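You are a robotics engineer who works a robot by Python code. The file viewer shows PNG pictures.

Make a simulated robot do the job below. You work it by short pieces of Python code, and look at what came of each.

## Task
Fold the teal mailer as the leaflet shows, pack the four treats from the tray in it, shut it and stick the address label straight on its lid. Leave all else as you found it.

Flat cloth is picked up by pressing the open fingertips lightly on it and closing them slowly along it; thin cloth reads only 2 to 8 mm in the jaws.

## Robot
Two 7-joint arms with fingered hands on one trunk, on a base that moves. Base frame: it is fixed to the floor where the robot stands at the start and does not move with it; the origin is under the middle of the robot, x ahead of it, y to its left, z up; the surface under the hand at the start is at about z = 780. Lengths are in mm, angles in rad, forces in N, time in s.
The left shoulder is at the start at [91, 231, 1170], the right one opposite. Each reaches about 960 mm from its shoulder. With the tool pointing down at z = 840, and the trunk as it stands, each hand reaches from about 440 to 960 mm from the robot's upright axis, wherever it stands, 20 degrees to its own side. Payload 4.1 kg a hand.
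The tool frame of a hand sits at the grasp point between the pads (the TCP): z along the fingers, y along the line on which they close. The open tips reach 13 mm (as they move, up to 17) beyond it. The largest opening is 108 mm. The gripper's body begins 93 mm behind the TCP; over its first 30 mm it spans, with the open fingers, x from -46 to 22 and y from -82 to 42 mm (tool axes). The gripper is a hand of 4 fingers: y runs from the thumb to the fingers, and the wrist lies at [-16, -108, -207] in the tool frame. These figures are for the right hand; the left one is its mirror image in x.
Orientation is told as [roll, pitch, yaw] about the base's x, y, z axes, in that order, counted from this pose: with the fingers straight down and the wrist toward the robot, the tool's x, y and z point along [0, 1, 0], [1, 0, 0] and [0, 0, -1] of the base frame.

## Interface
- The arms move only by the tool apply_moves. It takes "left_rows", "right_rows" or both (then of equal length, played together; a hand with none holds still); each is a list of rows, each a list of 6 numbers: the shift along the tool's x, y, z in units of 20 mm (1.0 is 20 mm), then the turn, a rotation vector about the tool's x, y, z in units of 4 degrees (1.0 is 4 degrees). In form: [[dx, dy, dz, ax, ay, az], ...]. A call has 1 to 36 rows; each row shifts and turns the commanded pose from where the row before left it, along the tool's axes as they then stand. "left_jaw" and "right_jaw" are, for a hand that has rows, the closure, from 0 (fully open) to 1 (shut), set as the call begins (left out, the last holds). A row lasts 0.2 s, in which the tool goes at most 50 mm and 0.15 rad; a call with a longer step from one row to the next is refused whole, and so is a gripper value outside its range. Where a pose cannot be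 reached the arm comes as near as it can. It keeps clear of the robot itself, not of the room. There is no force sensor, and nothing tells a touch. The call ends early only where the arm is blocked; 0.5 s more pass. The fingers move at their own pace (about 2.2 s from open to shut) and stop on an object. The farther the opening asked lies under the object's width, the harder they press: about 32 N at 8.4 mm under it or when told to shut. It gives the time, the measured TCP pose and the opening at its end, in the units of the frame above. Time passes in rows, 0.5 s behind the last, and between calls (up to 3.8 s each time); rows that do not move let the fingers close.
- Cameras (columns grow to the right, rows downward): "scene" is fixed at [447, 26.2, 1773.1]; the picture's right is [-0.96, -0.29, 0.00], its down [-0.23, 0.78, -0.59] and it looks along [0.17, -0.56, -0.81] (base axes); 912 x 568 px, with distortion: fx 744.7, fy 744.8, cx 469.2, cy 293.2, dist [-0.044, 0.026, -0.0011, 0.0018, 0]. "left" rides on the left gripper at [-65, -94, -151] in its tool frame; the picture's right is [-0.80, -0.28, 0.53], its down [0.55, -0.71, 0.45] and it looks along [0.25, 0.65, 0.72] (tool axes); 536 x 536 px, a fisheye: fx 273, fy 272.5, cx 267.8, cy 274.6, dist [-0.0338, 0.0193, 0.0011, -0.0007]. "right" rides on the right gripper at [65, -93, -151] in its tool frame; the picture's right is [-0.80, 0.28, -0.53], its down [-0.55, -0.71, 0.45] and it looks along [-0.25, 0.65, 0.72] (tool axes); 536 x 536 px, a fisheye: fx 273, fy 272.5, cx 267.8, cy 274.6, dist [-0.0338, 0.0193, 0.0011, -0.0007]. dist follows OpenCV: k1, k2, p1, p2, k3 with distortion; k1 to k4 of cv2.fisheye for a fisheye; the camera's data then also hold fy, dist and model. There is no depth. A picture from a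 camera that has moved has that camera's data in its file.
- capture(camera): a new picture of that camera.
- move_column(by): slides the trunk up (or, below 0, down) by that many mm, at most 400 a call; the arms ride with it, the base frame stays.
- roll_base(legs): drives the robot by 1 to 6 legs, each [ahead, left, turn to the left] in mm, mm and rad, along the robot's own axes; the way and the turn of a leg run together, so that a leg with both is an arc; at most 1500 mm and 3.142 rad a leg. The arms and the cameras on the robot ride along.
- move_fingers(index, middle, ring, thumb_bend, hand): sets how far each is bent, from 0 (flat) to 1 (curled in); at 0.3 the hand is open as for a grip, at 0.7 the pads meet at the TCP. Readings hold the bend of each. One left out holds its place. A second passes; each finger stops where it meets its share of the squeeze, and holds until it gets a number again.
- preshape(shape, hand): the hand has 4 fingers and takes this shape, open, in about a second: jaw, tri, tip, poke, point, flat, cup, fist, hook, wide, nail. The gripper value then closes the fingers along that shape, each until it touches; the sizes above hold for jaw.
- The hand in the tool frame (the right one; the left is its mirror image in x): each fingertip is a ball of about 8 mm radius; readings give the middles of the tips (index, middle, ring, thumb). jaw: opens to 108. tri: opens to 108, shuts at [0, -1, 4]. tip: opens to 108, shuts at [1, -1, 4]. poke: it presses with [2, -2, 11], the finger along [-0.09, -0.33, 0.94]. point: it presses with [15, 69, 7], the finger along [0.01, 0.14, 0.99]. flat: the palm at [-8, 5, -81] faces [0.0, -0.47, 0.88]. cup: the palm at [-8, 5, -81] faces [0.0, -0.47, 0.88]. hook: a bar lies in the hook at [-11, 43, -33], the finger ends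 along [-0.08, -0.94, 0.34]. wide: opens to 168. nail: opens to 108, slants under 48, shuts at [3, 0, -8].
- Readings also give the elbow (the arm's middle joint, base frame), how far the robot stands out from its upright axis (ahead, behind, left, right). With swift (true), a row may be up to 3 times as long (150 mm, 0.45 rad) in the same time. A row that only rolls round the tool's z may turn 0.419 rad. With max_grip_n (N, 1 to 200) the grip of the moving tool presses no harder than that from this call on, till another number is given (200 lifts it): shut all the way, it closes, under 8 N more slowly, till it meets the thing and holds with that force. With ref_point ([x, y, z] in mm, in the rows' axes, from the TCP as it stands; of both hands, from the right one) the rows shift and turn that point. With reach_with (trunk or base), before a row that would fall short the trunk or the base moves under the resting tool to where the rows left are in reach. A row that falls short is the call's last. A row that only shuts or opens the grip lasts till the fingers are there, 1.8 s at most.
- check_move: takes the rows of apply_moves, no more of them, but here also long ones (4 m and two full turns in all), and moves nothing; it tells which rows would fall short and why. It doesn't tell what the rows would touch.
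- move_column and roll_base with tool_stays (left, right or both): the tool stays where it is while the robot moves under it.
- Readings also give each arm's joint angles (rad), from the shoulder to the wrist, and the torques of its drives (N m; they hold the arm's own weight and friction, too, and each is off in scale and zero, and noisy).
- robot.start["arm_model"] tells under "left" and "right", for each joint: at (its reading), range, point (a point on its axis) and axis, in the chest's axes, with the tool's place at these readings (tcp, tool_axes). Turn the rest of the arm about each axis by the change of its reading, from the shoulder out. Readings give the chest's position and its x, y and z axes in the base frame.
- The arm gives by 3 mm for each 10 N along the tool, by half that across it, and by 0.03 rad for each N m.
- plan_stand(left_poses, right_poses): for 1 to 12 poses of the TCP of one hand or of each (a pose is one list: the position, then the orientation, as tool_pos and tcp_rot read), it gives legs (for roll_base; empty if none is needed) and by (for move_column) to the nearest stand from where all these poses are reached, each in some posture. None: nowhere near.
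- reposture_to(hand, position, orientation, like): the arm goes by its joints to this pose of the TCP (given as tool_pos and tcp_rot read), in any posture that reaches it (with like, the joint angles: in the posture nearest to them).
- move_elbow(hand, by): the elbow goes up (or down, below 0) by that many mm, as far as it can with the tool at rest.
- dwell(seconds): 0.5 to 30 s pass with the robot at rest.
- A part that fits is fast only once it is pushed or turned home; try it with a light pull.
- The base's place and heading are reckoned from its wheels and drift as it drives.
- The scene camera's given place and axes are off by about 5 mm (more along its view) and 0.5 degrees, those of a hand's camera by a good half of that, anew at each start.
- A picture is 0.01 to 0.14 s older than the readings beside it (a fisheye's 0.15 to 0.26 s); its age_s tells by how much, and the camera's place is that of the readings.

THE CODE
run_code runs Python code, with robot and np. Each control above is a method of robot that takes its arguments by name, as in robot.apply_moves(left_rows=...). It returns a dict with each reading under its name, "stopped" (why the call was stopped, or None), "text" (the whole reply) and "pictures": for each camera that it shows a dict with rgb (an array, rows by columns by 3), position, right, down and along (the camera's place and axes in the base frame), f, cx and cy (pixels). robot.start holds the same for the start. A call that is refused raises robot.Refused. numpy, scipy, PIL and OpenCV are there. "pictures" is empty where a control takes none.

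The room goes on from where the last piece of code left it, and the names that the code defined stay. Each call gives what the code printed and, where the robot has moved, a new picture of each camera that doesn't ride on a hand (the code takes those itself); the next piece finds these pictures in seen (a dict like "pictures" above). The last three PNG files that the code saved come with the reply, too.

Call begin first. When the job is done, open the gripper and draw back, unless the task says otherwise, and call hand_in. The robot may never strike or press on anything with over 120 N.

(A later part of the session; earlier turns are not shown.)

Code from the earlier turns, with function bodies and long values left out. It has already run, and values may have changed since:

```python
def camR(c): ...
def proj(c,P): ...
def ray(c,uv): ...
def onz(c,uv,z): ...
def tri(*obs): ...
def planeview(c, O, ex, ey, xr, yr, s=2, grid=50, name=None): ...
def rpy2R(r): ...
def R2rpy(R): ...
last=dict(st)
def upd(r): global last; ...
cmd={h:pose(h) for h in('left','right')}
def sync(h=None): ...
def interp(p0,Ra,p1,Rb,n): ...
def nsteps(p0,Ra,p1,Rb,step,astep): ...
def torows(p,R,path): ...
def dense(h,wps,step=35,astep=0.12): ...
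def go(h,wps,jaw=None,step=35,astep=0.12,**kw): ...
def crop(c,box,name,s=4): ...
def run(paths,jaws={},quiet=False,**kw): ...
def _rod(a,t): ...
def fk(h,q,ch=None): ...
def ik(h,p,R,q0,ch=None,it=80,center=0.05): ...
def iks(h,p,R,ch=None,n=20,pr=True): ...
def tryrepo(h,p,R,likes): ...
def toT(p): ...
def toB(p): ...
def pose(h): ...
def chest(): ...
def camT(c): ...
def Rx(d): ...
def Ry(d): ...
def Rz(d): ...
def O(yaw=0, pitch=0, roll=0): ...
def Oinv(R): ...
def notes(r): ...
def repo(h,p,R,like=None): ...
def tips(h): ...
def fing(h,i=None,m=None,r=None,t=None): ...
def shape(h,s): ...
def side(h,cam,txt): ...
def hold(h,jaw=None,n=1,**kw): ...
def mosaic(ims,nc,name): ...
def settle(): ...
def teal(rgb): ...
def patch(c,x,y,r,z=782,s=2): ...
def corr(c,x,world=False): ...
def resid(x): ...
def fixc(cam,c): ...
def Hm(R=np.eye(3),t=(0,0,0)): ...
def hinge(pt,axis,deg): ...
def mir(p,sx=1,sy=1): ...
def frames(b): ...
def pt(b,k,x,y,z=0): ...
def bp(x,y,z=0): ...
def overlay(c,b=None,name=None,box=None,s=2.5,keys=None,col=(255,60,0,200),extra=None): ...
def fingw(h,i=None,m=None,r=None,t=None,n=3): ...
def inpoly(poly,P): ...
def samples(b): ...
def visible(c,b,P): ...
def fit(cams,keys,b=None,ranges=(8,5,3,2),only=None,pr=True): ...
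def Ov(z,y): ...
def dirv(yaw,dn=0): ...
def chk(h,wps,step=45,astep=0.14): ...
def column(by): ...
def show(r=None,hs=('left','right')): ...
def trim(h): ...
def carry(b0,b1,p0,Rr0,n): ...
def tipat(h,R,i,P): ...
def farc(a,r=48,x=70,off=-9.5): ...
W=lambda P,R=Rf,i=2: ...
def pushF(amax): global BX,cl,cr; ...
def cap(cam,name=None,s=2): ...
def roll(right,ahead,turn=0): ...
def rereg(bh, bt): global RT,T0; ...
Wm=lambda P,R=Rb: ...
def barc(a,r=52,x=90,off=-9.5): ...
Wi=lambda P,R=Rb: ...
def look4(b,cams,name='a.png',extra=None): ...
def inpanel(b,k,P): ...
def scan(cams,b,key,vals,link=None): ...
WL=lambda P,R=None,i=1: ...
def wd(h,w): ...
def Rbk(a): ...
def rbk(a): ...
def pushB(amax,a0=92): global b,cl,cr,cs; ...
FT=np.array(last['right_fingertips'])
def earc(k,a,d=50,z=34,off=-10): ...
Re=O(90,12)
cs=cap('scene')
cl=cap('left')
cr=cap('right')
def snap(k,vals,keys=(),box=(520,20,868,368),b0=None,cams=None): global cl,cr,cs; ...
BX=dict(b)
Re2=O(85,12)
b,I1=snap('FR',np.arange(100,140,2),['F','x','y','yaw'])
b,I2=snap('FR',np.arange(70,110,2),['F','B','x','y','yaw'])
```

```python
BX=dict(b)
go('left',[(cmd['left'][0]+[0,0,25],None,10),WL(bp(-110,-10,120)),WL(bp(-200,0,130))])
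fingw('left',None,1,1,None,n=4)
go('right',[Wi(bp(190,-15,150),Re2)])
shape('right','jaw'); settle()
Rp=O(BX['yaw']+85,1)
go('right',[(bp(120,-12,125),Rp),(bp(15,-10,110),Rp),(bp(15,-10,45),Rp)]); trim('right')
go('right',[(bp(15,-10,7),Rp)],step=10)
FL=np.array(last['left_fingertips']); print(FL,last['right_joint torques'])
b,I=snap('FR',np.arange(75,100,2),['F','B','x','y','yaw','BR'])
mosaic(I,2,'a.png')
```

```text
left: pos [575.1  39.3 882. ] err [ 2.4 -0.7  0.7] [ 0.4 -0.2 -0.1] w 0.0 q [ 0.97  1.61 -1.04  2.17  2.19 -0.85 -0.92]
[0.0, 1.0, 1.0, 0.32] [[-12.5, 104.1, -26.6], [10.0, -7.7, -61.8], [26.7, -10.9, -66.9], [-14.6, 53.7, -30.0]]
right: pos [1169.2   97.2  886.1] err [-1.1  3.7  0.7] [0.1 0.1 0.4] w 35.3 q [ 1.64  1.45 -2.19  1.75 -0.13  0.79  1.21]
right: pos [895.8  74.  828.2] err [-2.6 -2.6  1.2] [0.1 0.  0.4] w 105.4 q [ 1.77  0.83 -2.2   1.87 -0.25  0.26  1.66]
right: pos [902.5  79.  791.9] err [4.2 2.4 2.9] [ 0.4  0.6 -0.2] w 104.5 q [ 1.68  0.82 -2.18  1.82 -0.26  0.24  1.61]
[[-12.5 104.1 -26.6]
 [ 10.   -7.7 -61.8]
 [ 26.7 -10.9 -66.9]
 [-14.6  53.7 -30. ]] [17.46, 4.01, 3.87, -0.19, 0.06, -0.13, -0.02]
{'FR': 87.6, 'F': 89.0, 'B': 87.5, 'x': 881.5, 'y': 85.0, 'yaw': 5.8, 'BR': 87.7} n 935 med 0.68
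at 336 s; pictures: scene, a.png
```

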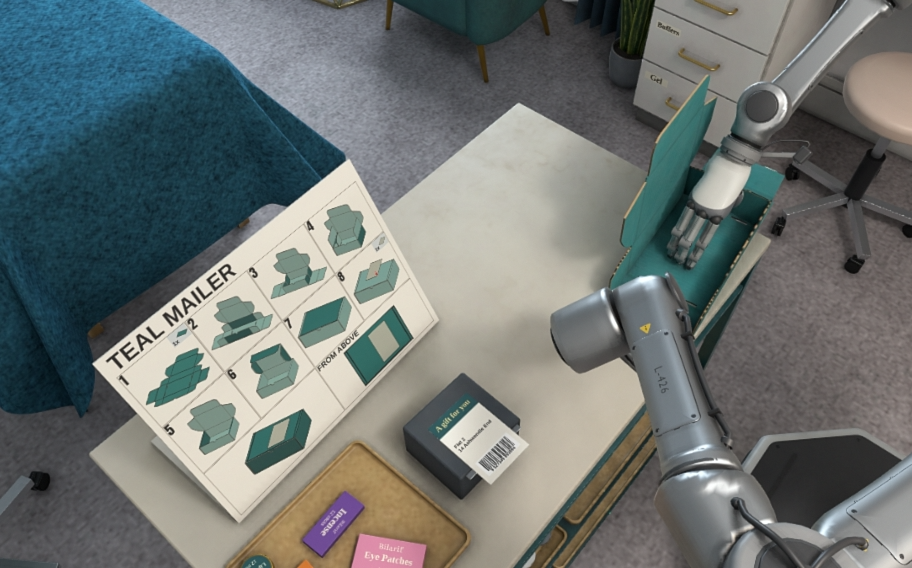

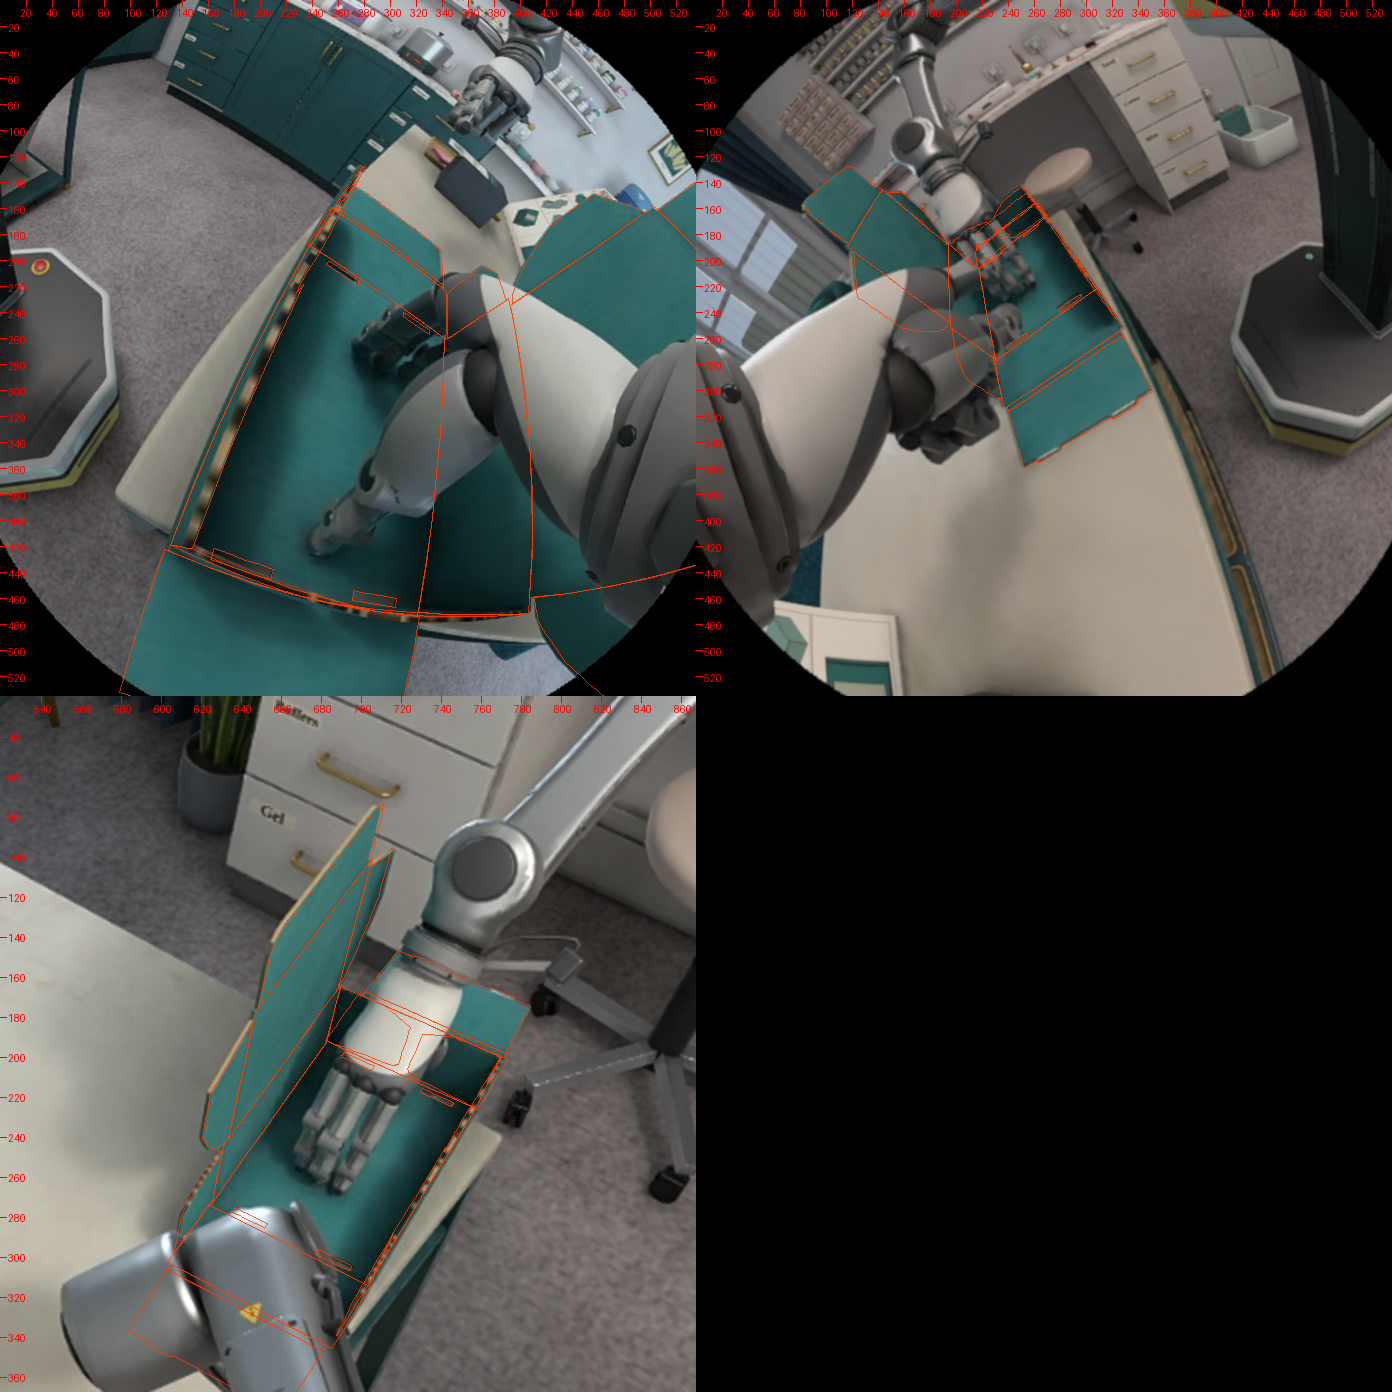

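```python
BX=dict(b)
Li=lambda P,R: (np.asarray(P)-R@FL[0],R)
Rle=O(-82,9)
wps=[Li(bp(-200,60,100),Rle),Li(bp(-200,92,45),Rle),Li(earc('BL',0,off=-18),Rle)+(15,)]
arc=[Li(earc('BL',a,d=50 if a<90 else 48),Rle) for a in list(range(0,124,7))+[125]]
chk('left',wps+arc[::3])
go('left',wps); trim('left')
go('left',arc)
b,I1=snap('BL',np.arange(100,140,2),['B','x','y','yaw'])
go('left',[Li(earc('BL',a,d=48),Rle) for a in range(118,88,-7)]+[Li(bp(-165,15,36),Rle)+(12,)])
b,I2=snap('BL',np.arange(70,110,2),['F','B','x','y','yaw'])
mosaic([I1[0],I1[1],I2[0],I2[1]],2,'a.png')
```

```text
15 every row is in reach
left fingertips at the last pose, as now bent (base frame): [[369.0, -780.0, 817.0], [422.0, -675.0, 834.0], [440.0, -676.0, 839.0], [381.0, -732.0, 812.0]]
left: pos [615.2 162.7 771. ] err [ 2.2  5.2 -1.6] [ 0.2  0.1 -0.1] w 35.7 q [ 0.93  1.17 -1.09  1.7   2.08 -0.85 -1.04]
left: pos [687.1  99.1 775.4] err [-1.3 -2.7  0. ] [ 0.2 -0.2 -0. ] w 35.0 q [ 0.96  1.22 -1.21  2.04  1.83 -0.64 -0.7 ]
{'BL': 118.2, 'B': 88.5, 'x': 881.1, 'y': 84.6, 'yaw': 5.9} n 896 med 0.74
left: pos [615.8  78.5 775.9] err [-0.6 -3.5  0.5] [ 0.2 -0.1 -0. ] w 35.7 q [ 0.85  1.35 -1.1   2.02  2.02 -0.71 -0.93]
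{'BL': 92.5, 'F': 90.2, 'B': 88.4, 'x': 881.3, 'y': 84.1, 'yaw': 6.0} n 1108 med 0.53
at 354 s; pictures: scene, a.png
```

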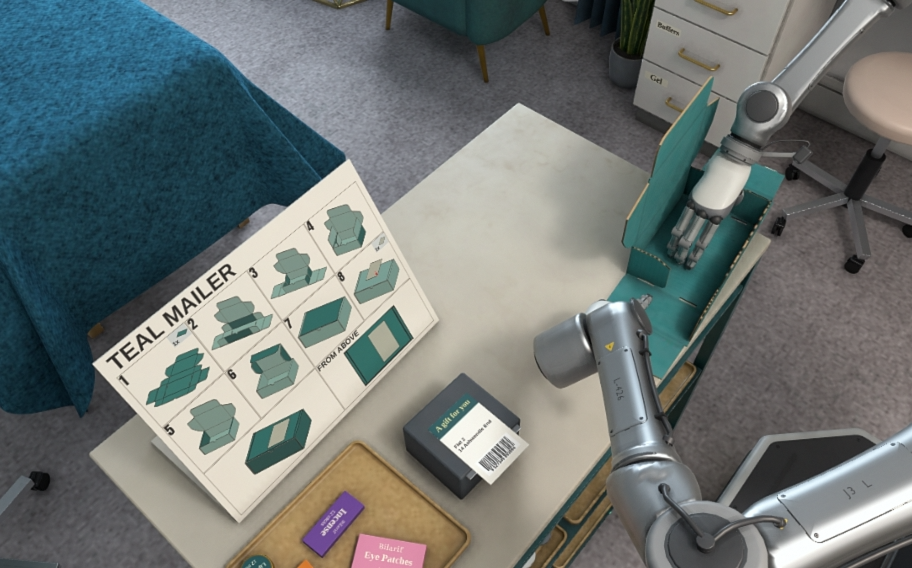

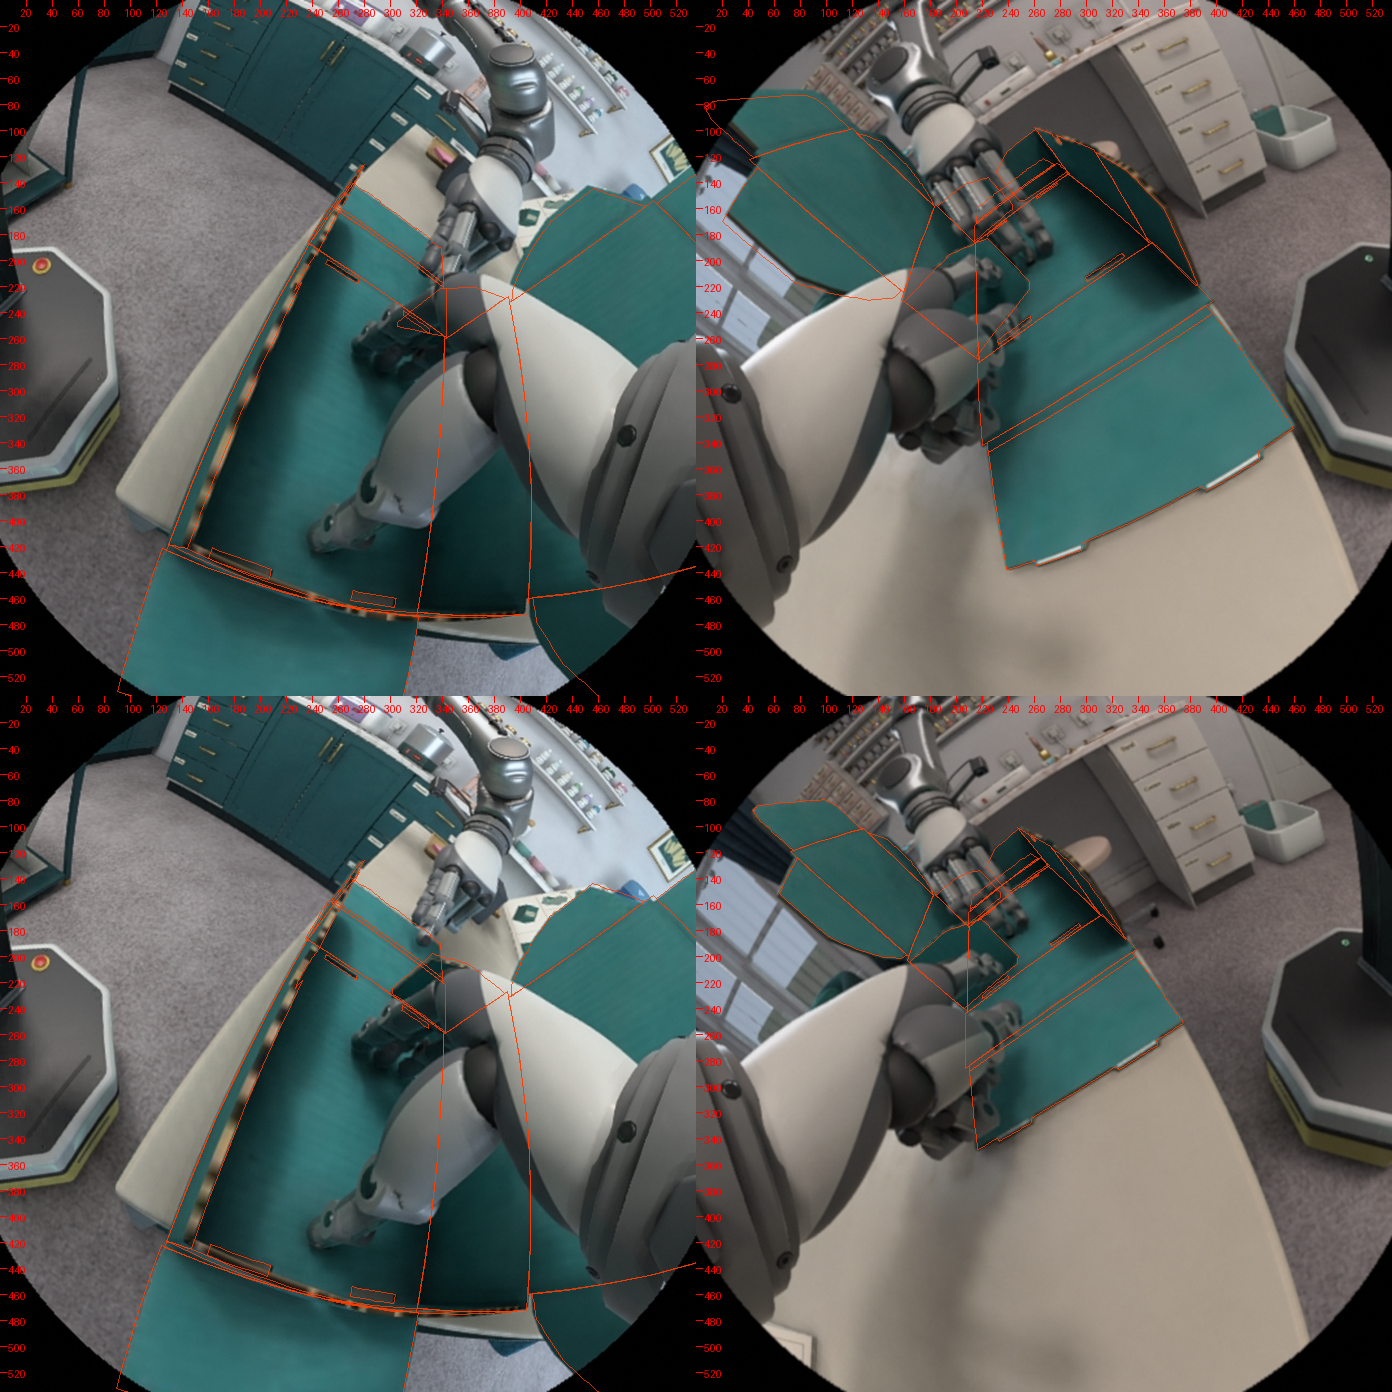

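```python
BX=dict(b)
Rle2=O(-76,9)
wps=[Li(bp(-203,5,40),Rle),Li(bp(-203,-88,38),Rle2),Li(earc('FL',0,off=-18),Rle2)+(15,)]
arc=[Li(earc('FL',a,d=50 if a<90 else 48),Rle2) for a in list(range(0,124,7))+[124]]
r=chk('left',wps+arc[::3])
if 'every row' in r['text']:
    go('left',wps); trim('left')
    go('left',arc)
    go('left',[Li(earc('FL',a,d=48),Rle2) for a in range(118,88,-7)]+[Li(bp(-165,-15,36),Rle2)+(12,),Li(bp(-190,-10,110),O(-76,0))])
    b,I2=snap('FL',np.arange(70,110,2),['F','B','x','y','yaw','BL'])
    mosaic(I2,2,'a.png')
```

```text
14 every row is in reach
left fingertips at the last pose, as now bent (base frame): [[315.0, -759.0, 815.0], [356.0, -648.0, 834.0], [374.0, -647.0, 838.0], [322.0, -710.0, 812.0]]
left: pos [629.1 -34.6 771.9] err [-3.  -1.8 -1.6] [-0.2  0.   0.1] w 35.7 q [ 0.73  1.57 -1.25  2.43  1.55 -0.4  -0.49]
left: pos [694.3  37.3 774.4] err [ 0.7 -0.1  1.1] [-0.2 -0.   0.1] w 35.7 q [ 0.85  1.32 -1.24  2.29  1.41 -0.51 -0.26]
left: pos [590.7  37.  866.5] err [ 1.3 -4.1  1.1] [ 0.1 -0.1  0. ] w 35.7 q [ 1.    1.58 -1.12  2.28  1.88 -0.76 -0.55]
{'FL': 84.2, 'F': 90.7, 'B': 88.6, 'x': 880.6, 'y': 84.1, 'yaw': 5.9, 'BL': 94.8} n 1072 med 0.52
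at 370 s; pictures: scene, a.png
```

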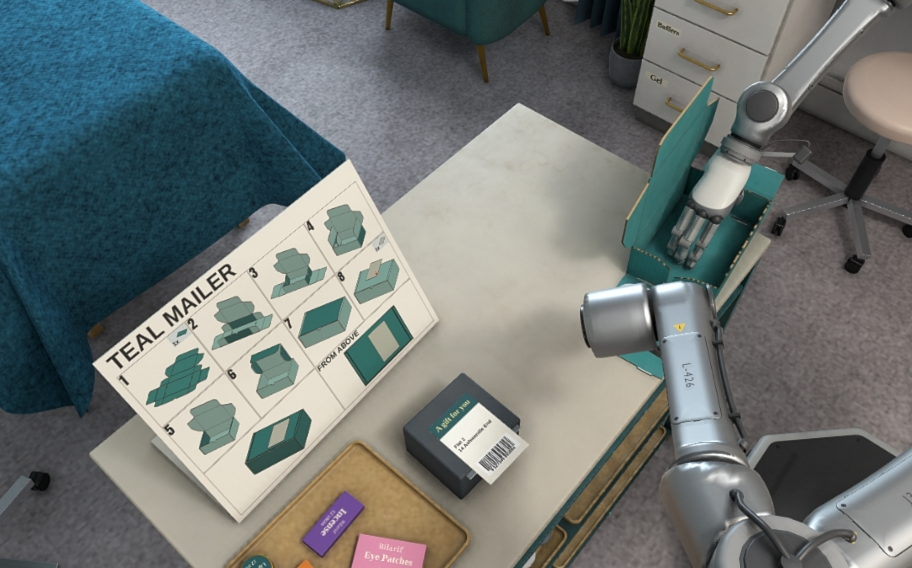

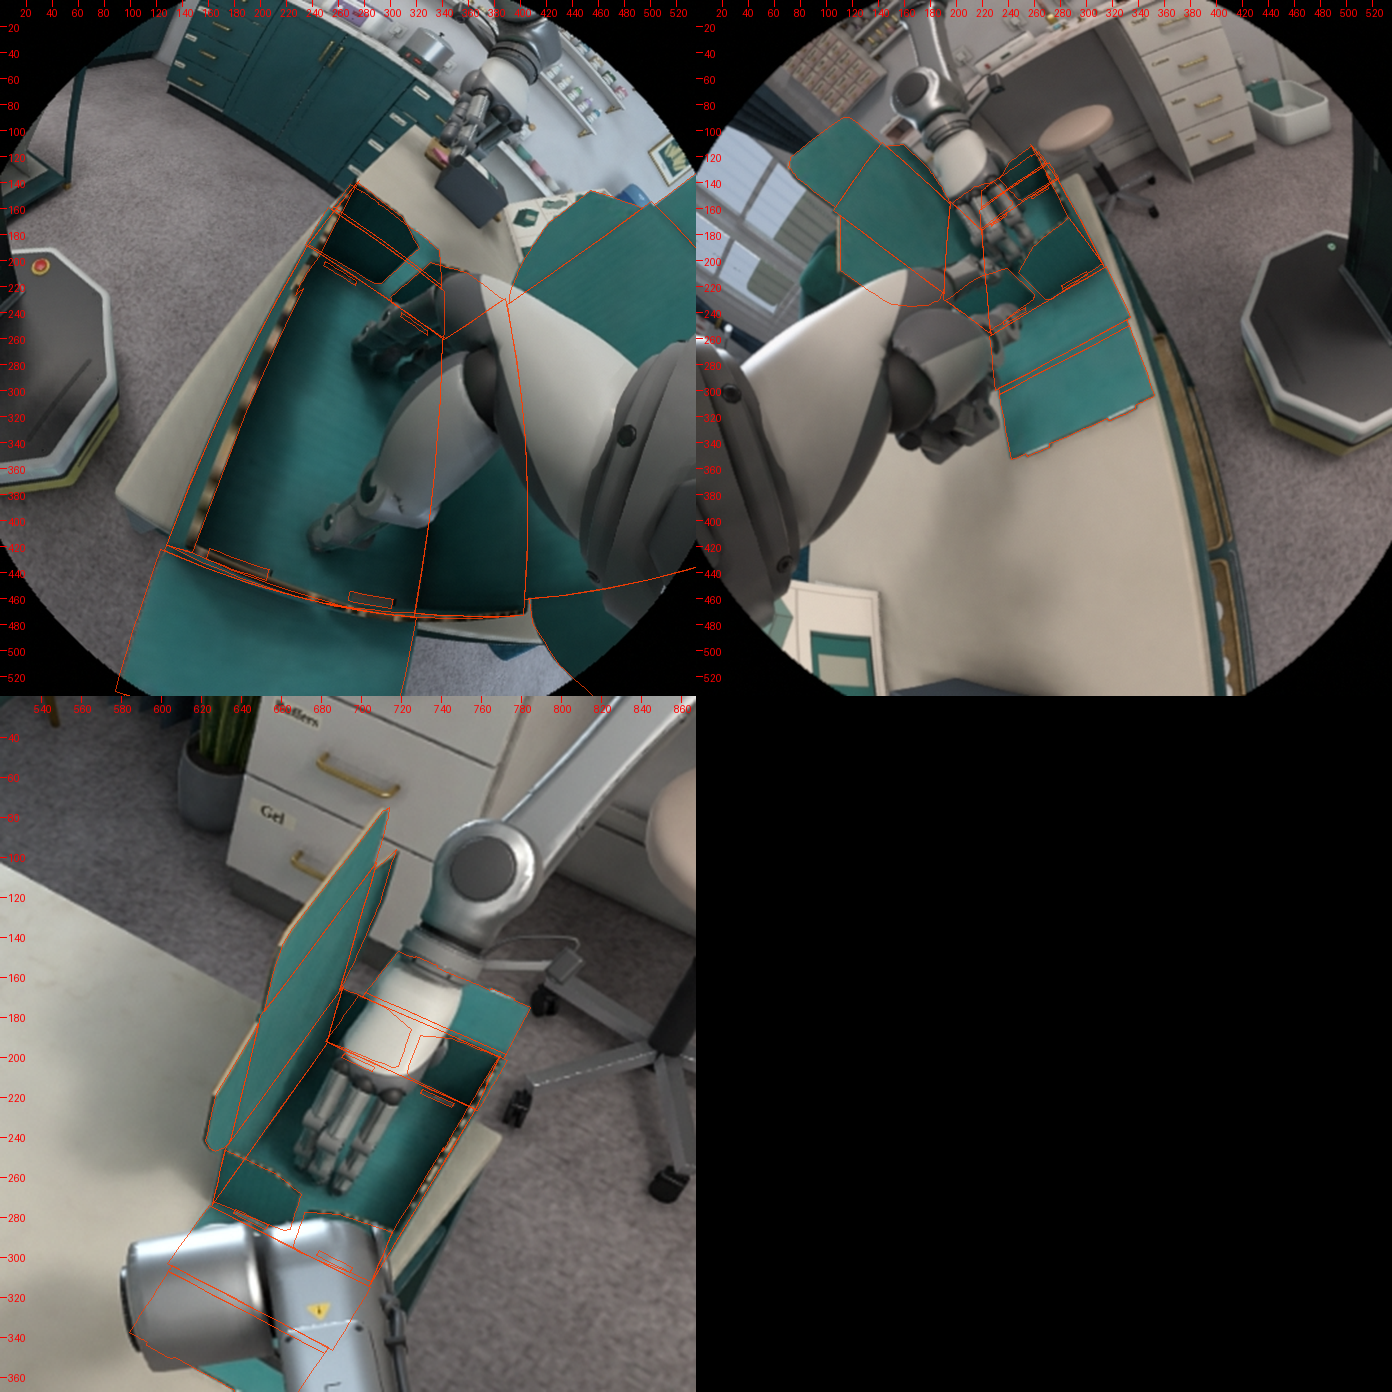

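```python
BX=dict(b)
Rn=O(-84,8)
go('left',[(bp(-275,0,90),Rn)])
shape('left','nail'); settle(); hold('left',0.62,1); hold('left',None,3); settle()
print(last['left_fingertips'],last['left_grip_width'])
NL=np.array(last['left_fingertips'])
Lt=lambda P,R=Rn: (np.asarray(P)-R@NL[3],R)
go('left',[Lt(bp(-282,0,22))],step=15); trim('left')
for z in np.arange(14,0,-2.):
    go('left',[Lt(bp(-282,0,z))],quiet=True); p=pose('left')[0]; e=p[2]-cmd['left'][0][2]; print(z,round(e,1),tips('left')[[0,3],2].round(1),last['left_joint torques'])
    if e>2.5: break
cl=cap('left'); overlay(cl,BX,'a.png',(150,220,400,470),4,extra=tips('left'))
```

```text
left: pos [609.8  53.4 872.7] err [ 2.7 -2.5  0.7] [ 0.4 -0.1  0. ] w 35.7 q [ 0.96  1.52 -1.04  2.16  2.14 -0.8  -0.87]
[[-0.4, 27.6, -8.6], [9.9, -4.4, -51.3], [26.1, -7.8, -60.0], [1.8, -28.6, -9.3]] 41.1
left: pos [633.7  55.9 799.4] err [ 3.9 -0.6  0.6] [ 0.2 -0.1  0.1] w 41.1 q [ 0.92  1.4  -1.16  2.15  1.98 -0.68 -0.83]
14.0 0.8 [804.  796.8] [15.38, 12.54, 9.38, 0.94, -0.58, 0.25, -0.17]
12.0 0.7 [801.9 794.7] [14.71, 12.42, 9.51, 0.68, -0.6, 0.31, -0.24]
10.0 0.1 [799.3 792.1] [14.88, 11.95, 9.12, 0.68, -0.58, 0.32, -0.16]
8.0 1.8 [799.  791.8] [15.38, 12.08, 9.47, 0.73, -0.51, 0.33, -0.16]
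6.0 1.4 [796.6 789.4] [14.42, 12.39, 9.83, 0.7, -0.49, 0.23, -0.2]
4.0 3.0 [796.1 789.2] [13.3, 12.14, 7.96, 0.6, -0.41, -0.11, -0.35]
at 390 s; pictures: scene, a.png
```

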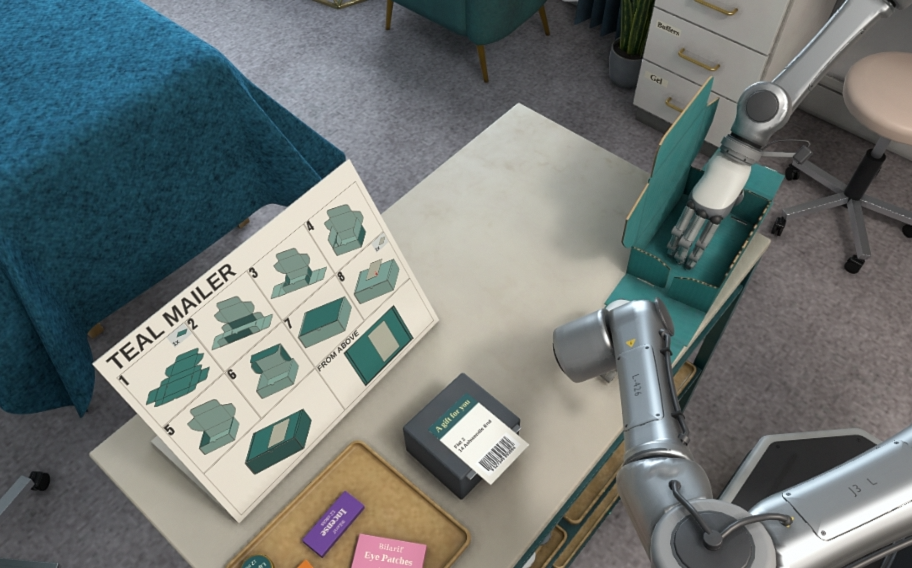

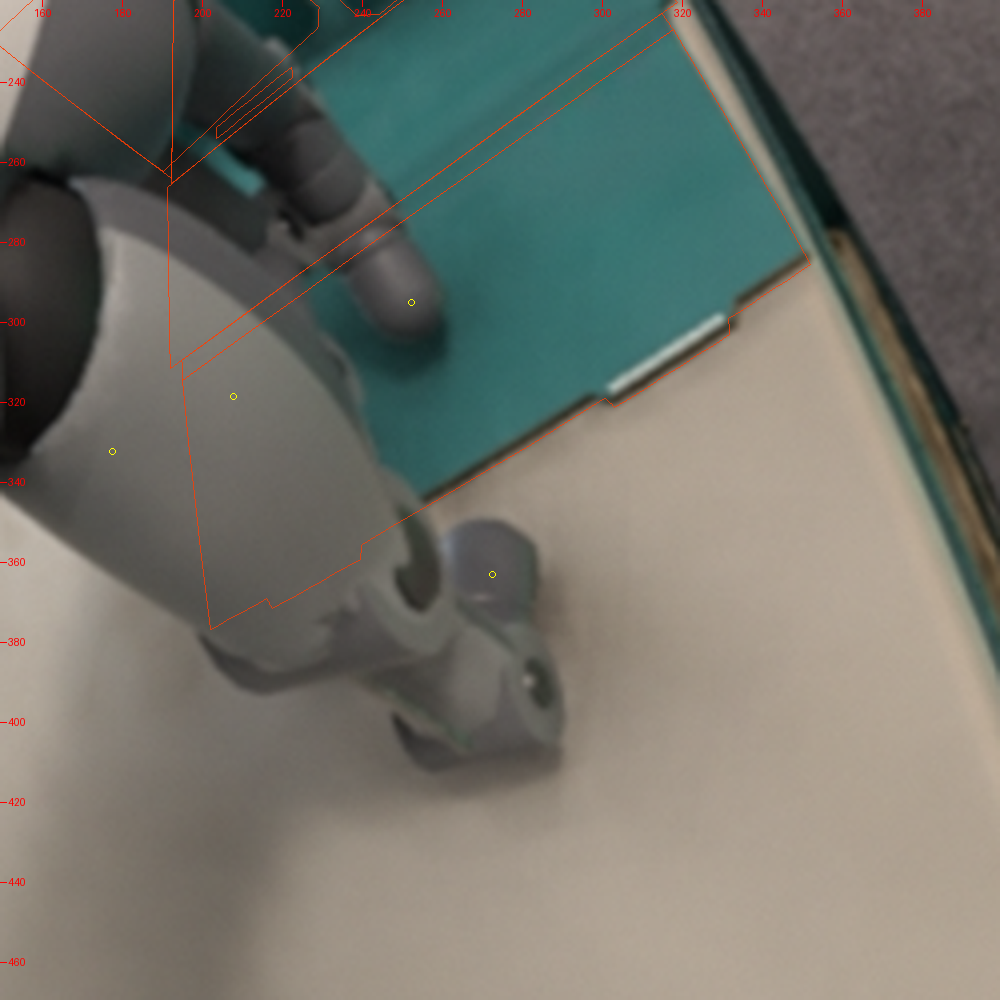

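```python
I=[]
for x in(-270,-264,-258):
    go('left',[Lt(bp(x,0,4.5))],step=3); settle(); cl=cap('left'); print(inpanel(BX,'base',tips('left')[3]).round(1),last['left_joint torques'])
    I.append(overlay(cl,BX,None,(200,270,375,420),4,extra=tips('left')))
mosaic(I,2,'a.png')
```

```text
left: pos [639.2  57.2 783.8] err [-2.5 -0.5  2.5] [ 0.   0.3 -0.3] w 41.7 q [ 0.91  1.37 -1.17  2.13  1.94 -0.68 -0.83]
[-271.7   -0.6    5.9] [13.21, 10.99, 8.06, 0.63, -0.48, 0.12, -0.25]
left: pos [644.7  58.3 784. ] err [-2.9 -0.   2.7] [ 0.   0.3 -0.2] w 42.1 q [ 0.92  1.36 -1.18  2.13  1.92 -0.68 -0.8 ]
[-266.3   -0.6    7.6] [14.22, 10.76, 8.43, 0.99, -0.4, 0.21, -0.2]
left: pos [647.6  58.9 784.4] err [-6.  -0.   3.1] [ 0.   0.3 -0.2] w 42.7 q [ 0.92  1.35 -1.18  2.14  1.9  -0.67 -0.78]
[-266.7    0.2    6.8] [14.96, 7.67, 9.38, 2.55, -0.02, 1.05, -0.14]
at 401 s; pictures: scene, a.png
```

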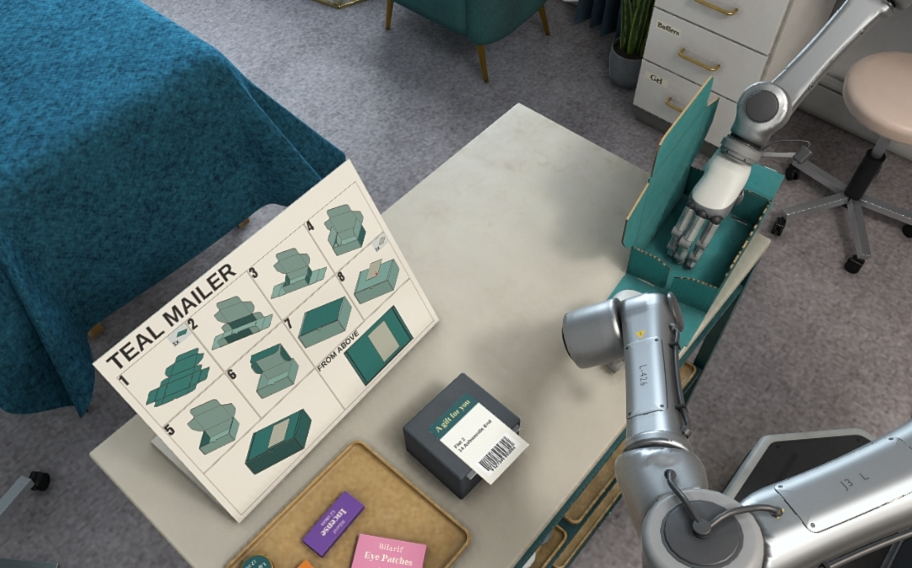

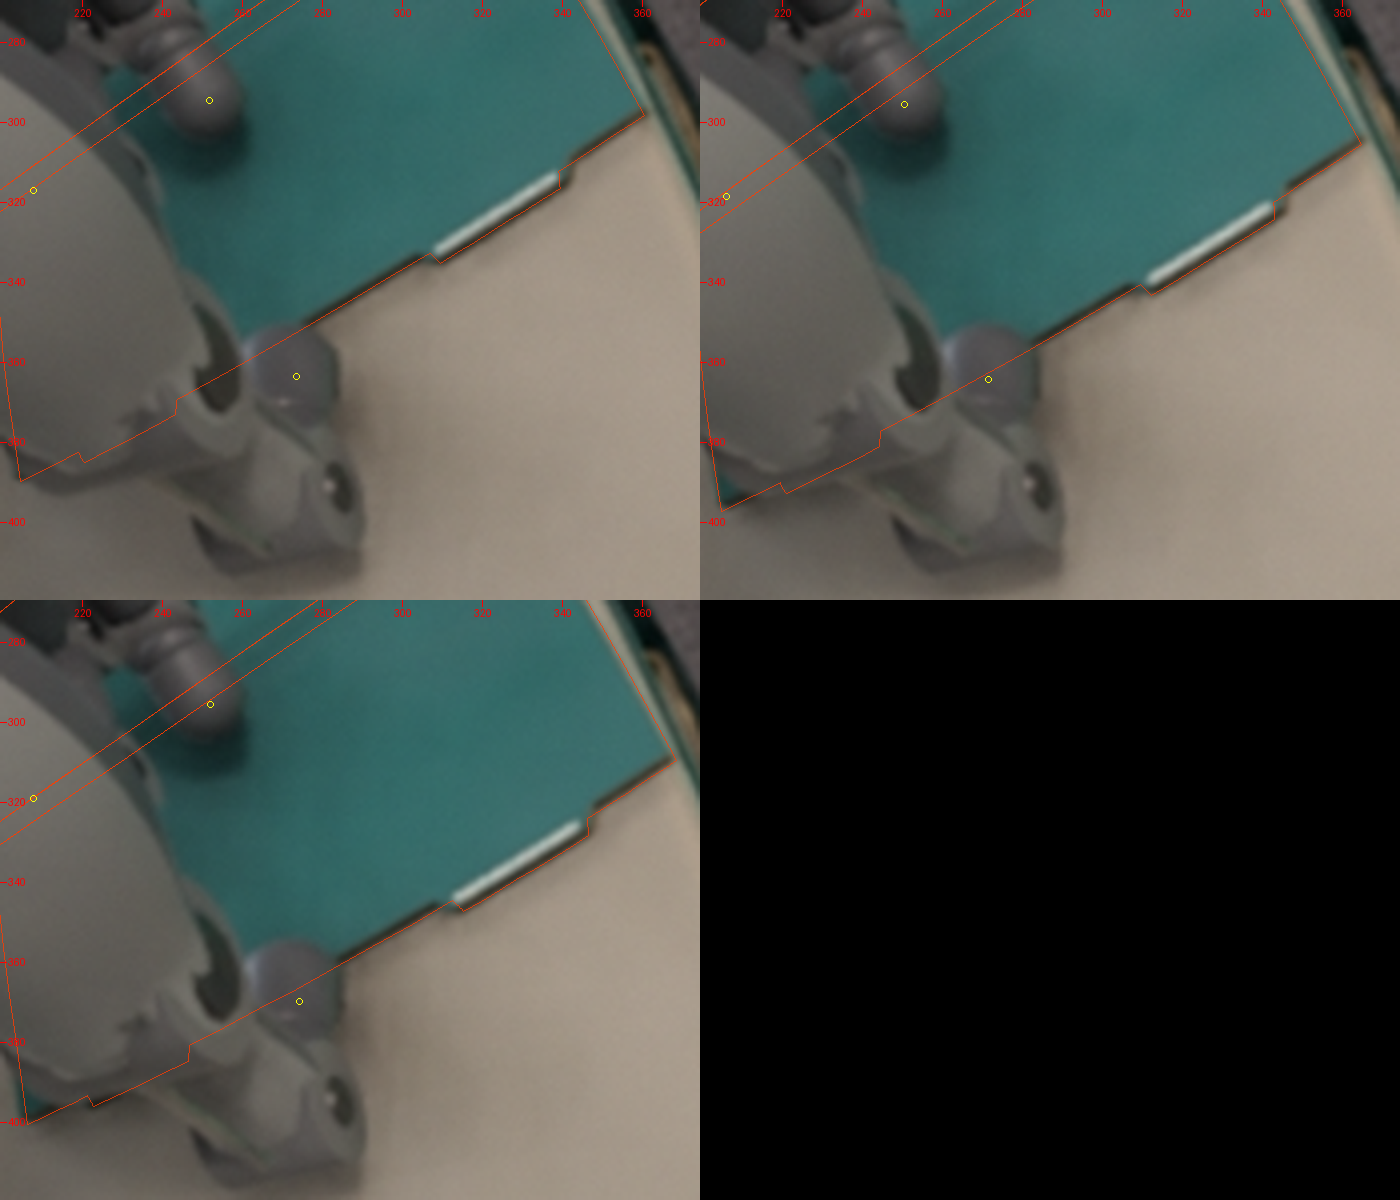

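```python
go('left',[Lt(bp(-259.5,0,12)),Lt(bp(-259.5,0,22))],step=3); settle(); cl=cap('left'); cr=cap('right'); print(inpanel(BX,'base',tips('left')[3]).round(1),last['left_joint torques'])
mosaic([overlay(cl,BX,None,(175,200,400,425),3,extra=tips('left')),overlay(cr,BX,None,(220,80,370,230),4.5,extra=tips('left'))],2,'a.png')
```

```text
left: pos [647.7  58.3 799.1] err [-4.5 -0.5  0.3] [ 0.1  0.3 -0.1] w 40.0 q [ 0.93  1.37 -1.16  2.15  1.93 -0.69 -0.77]
[-262.6   -1.    22.5] [15.89, 8.35, 10.27, 2.3, -0.1, 1.0, -0.1]
at 407 s; pictures: scene, a.png
```

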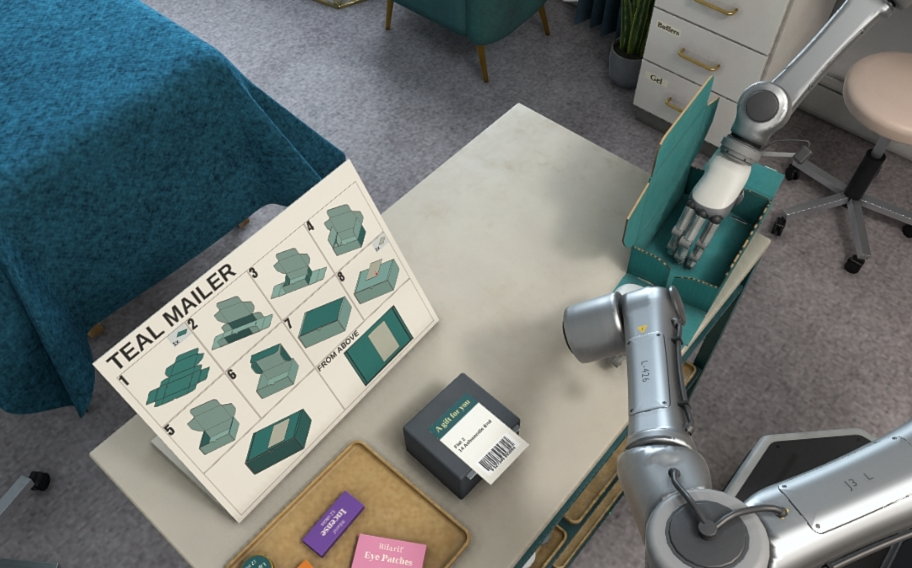

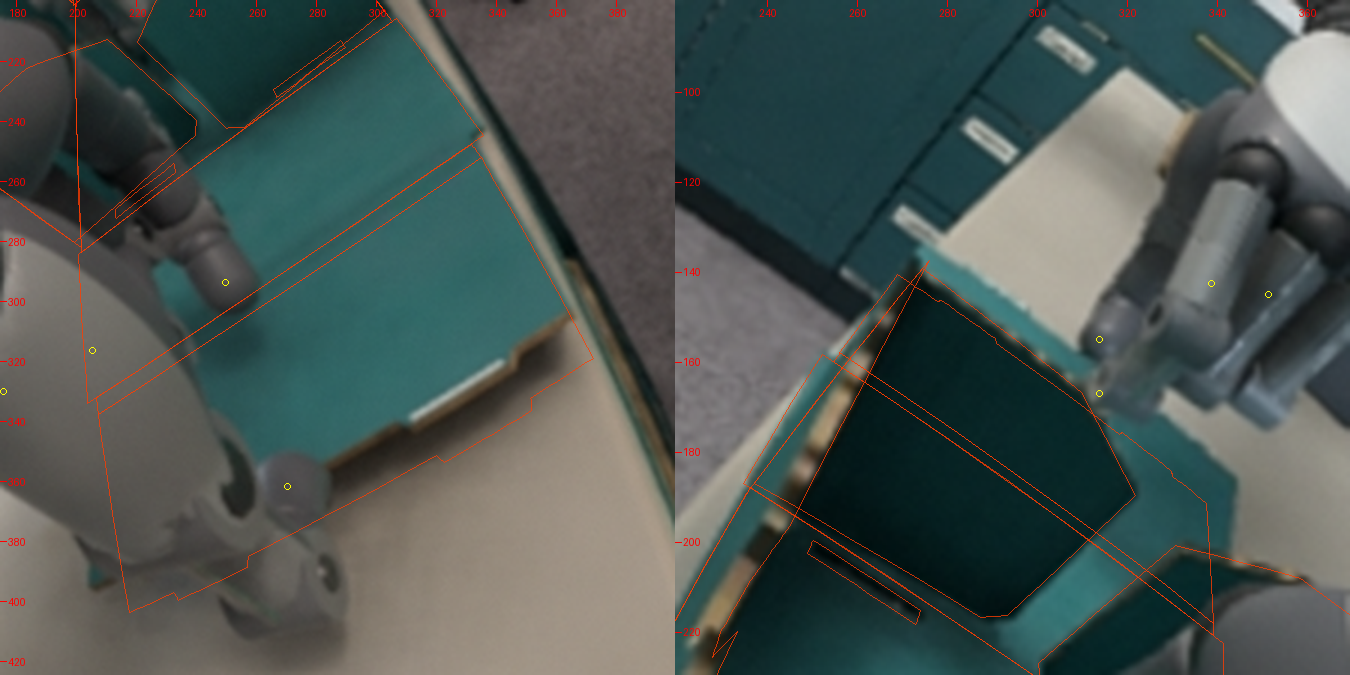

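```python
def nailpath(th):
    ch=np.interp(th,[6,20,35,80],[144,141,138,136]); pit=np.interp(th,[6,80],[8,-35]); Rr=O(-84,pit)
    E=np.array([-113.5-ch*np.cos(np.radians(th)),ch*np.sin(np.radians(th))])
    a=np.radians(pit-8); o=np.array([[np.cos(a),-np.sin(a)],[np.sin(a),np.cos(a)]])@np.array([-3,6.])
    return Lt(bp(E[0]+o[0],0,E[1]+o[1]),Rr)
chk('left',[nailpath(t) for t in range(10,80,6)])
go('left',[nailpath(t) for t in range(9,41,2)])
settle(); cl=cap('left'); cr=cap('right'); cs=cap('scene')
b=fit([cl,cr,cs],['SL','TL'],dict(BX,SL=20,TL=20,IL=20),ranges=(10,6,4,3))
mosaic([overlay(cl,b,None,None,1.3),overlay(cr,b,None,(190,40,400,250),3.3)],2,'a.png')
```

```text
12 every row is in reach
left fingertips at the last pose, as now bent (base frame): [[341.0, -760.0, 890.0], [352.0, -760.0, 944.0], [369.0, -766.0, 953.0], [358.0, -716.0, 922.0]]
left: pos [683.2  60.6 863. ] err [-3.5 -1.7  2.3] [ 0.2 -0.1  0.1] w 40.8 q [ 1.22  1.26 -1.25  2.26  1.62 -0.99 -0.24]
{'SL': 9.4, 'TL': 36.2} n 976 med 1.0
at 416 s; pictures: scene, a.png
```

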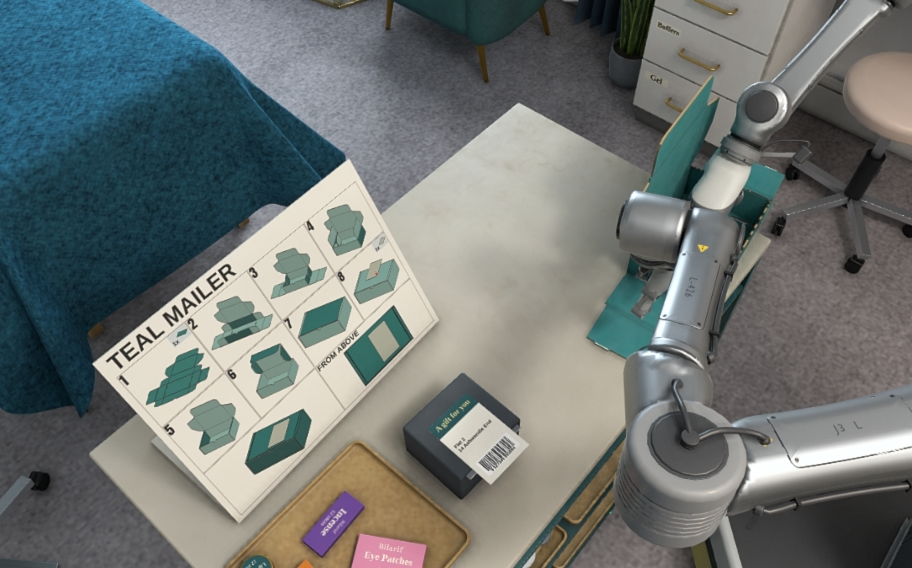

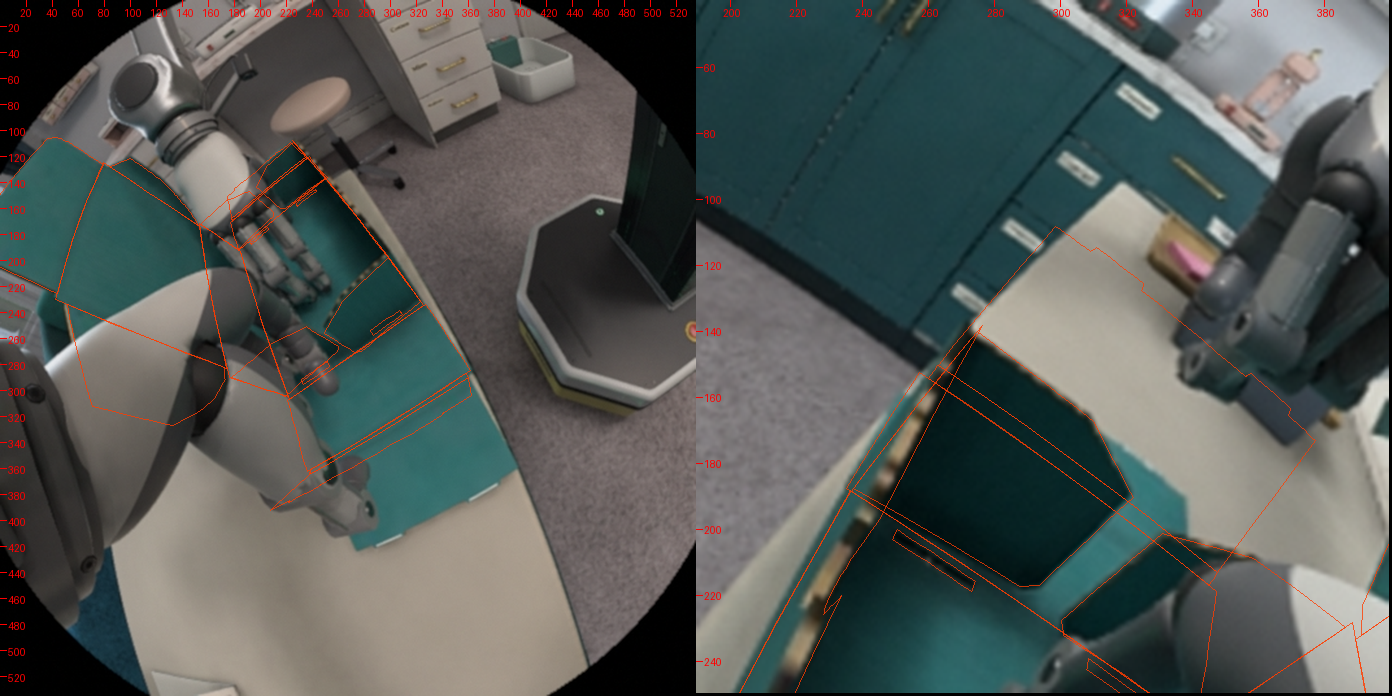

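```python
go('left',[(bp(-220,-10,150),O(-84,1))])
shape('left','jaw'); hold('left',0.5,1)
go('right',[(bp(15,-10,30),None,10),(bp(15,-10,115),None),(bp(200,-10,150),O(90,10))])
Rlp=O(-84,1)
go('left',[(bp(-48,-12,120),Rlp),(bp(-48,-12,45),Rlp)]); trim('left')
go('left',[(bp(-48,-12,6),Rlp)],step=10); print(tips('left').round(1),last['left_joint torques'])
shape('right','flat'); settle(); fing('right',0,0,0,None); settle(); FT=np.array(last['right_fingertips']); print(FT)
b,I=snap('FR',np.arange(75,100,2),['F','B','x','y','yaw','BR','FL','BL'])
mosaic(I,2,'a.png')
```

```text
left: pos [661.1  51.7 934.8] err [-1.7  0.1  2.8] [ 0.3  0.2 -0. ] w 40.7 q [ 1.22  1.46 -1.11  2.27  1.98 -0.89 -0.49]
right: pos [1084.7   98.8  932.9] err [4.1 4.2 0.9] [0.1 0.  0.1] w 107.0 q [ 1.78  1.34 -2.17  1.82 -0.21  0.74  1.42]
left: pos [831.4  63.4 827.3] err [-2.7 -3.9  0.3] [-0.   0.1  0. ] w 54.8 q [ 1.19  0.98 -1.33  2.22  1.34 -0.78  0.02]
left: pos [836.4  70.2 794.8] err [2.2 3.  6.8] [ 0.3  0.4 -0.2] w 55.5 q [ 1.14  0.93 -1.35  2.16  1.28 -0.77  0.  ]
[[870.8  65.6 790.8]
 [869.3  82.2 791.6]
 [868.3 100.2 794.9]
 [800.2  69.4 790.9]] [13.6, 5.5, 4.18, 0.68, -0.24, -0.36, -0.24]
[[ 13.2 106.1 -29.6]
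 [-12.  114.5 -21.3]
 [-34.7 104.7 -26.1]
 [ 14.9  54.  -30.1]]
{'FR': 85.9, 'F': 89.7, 'B': 88.7, 'x': 881.9, 'y': 84.6, 'yaw': 6.2, 'BR': 85.9, 'FL': 83.6, 'BL': 93.0} n 1018 med 0.63
at 434 s; pictures: scene, a.png
```

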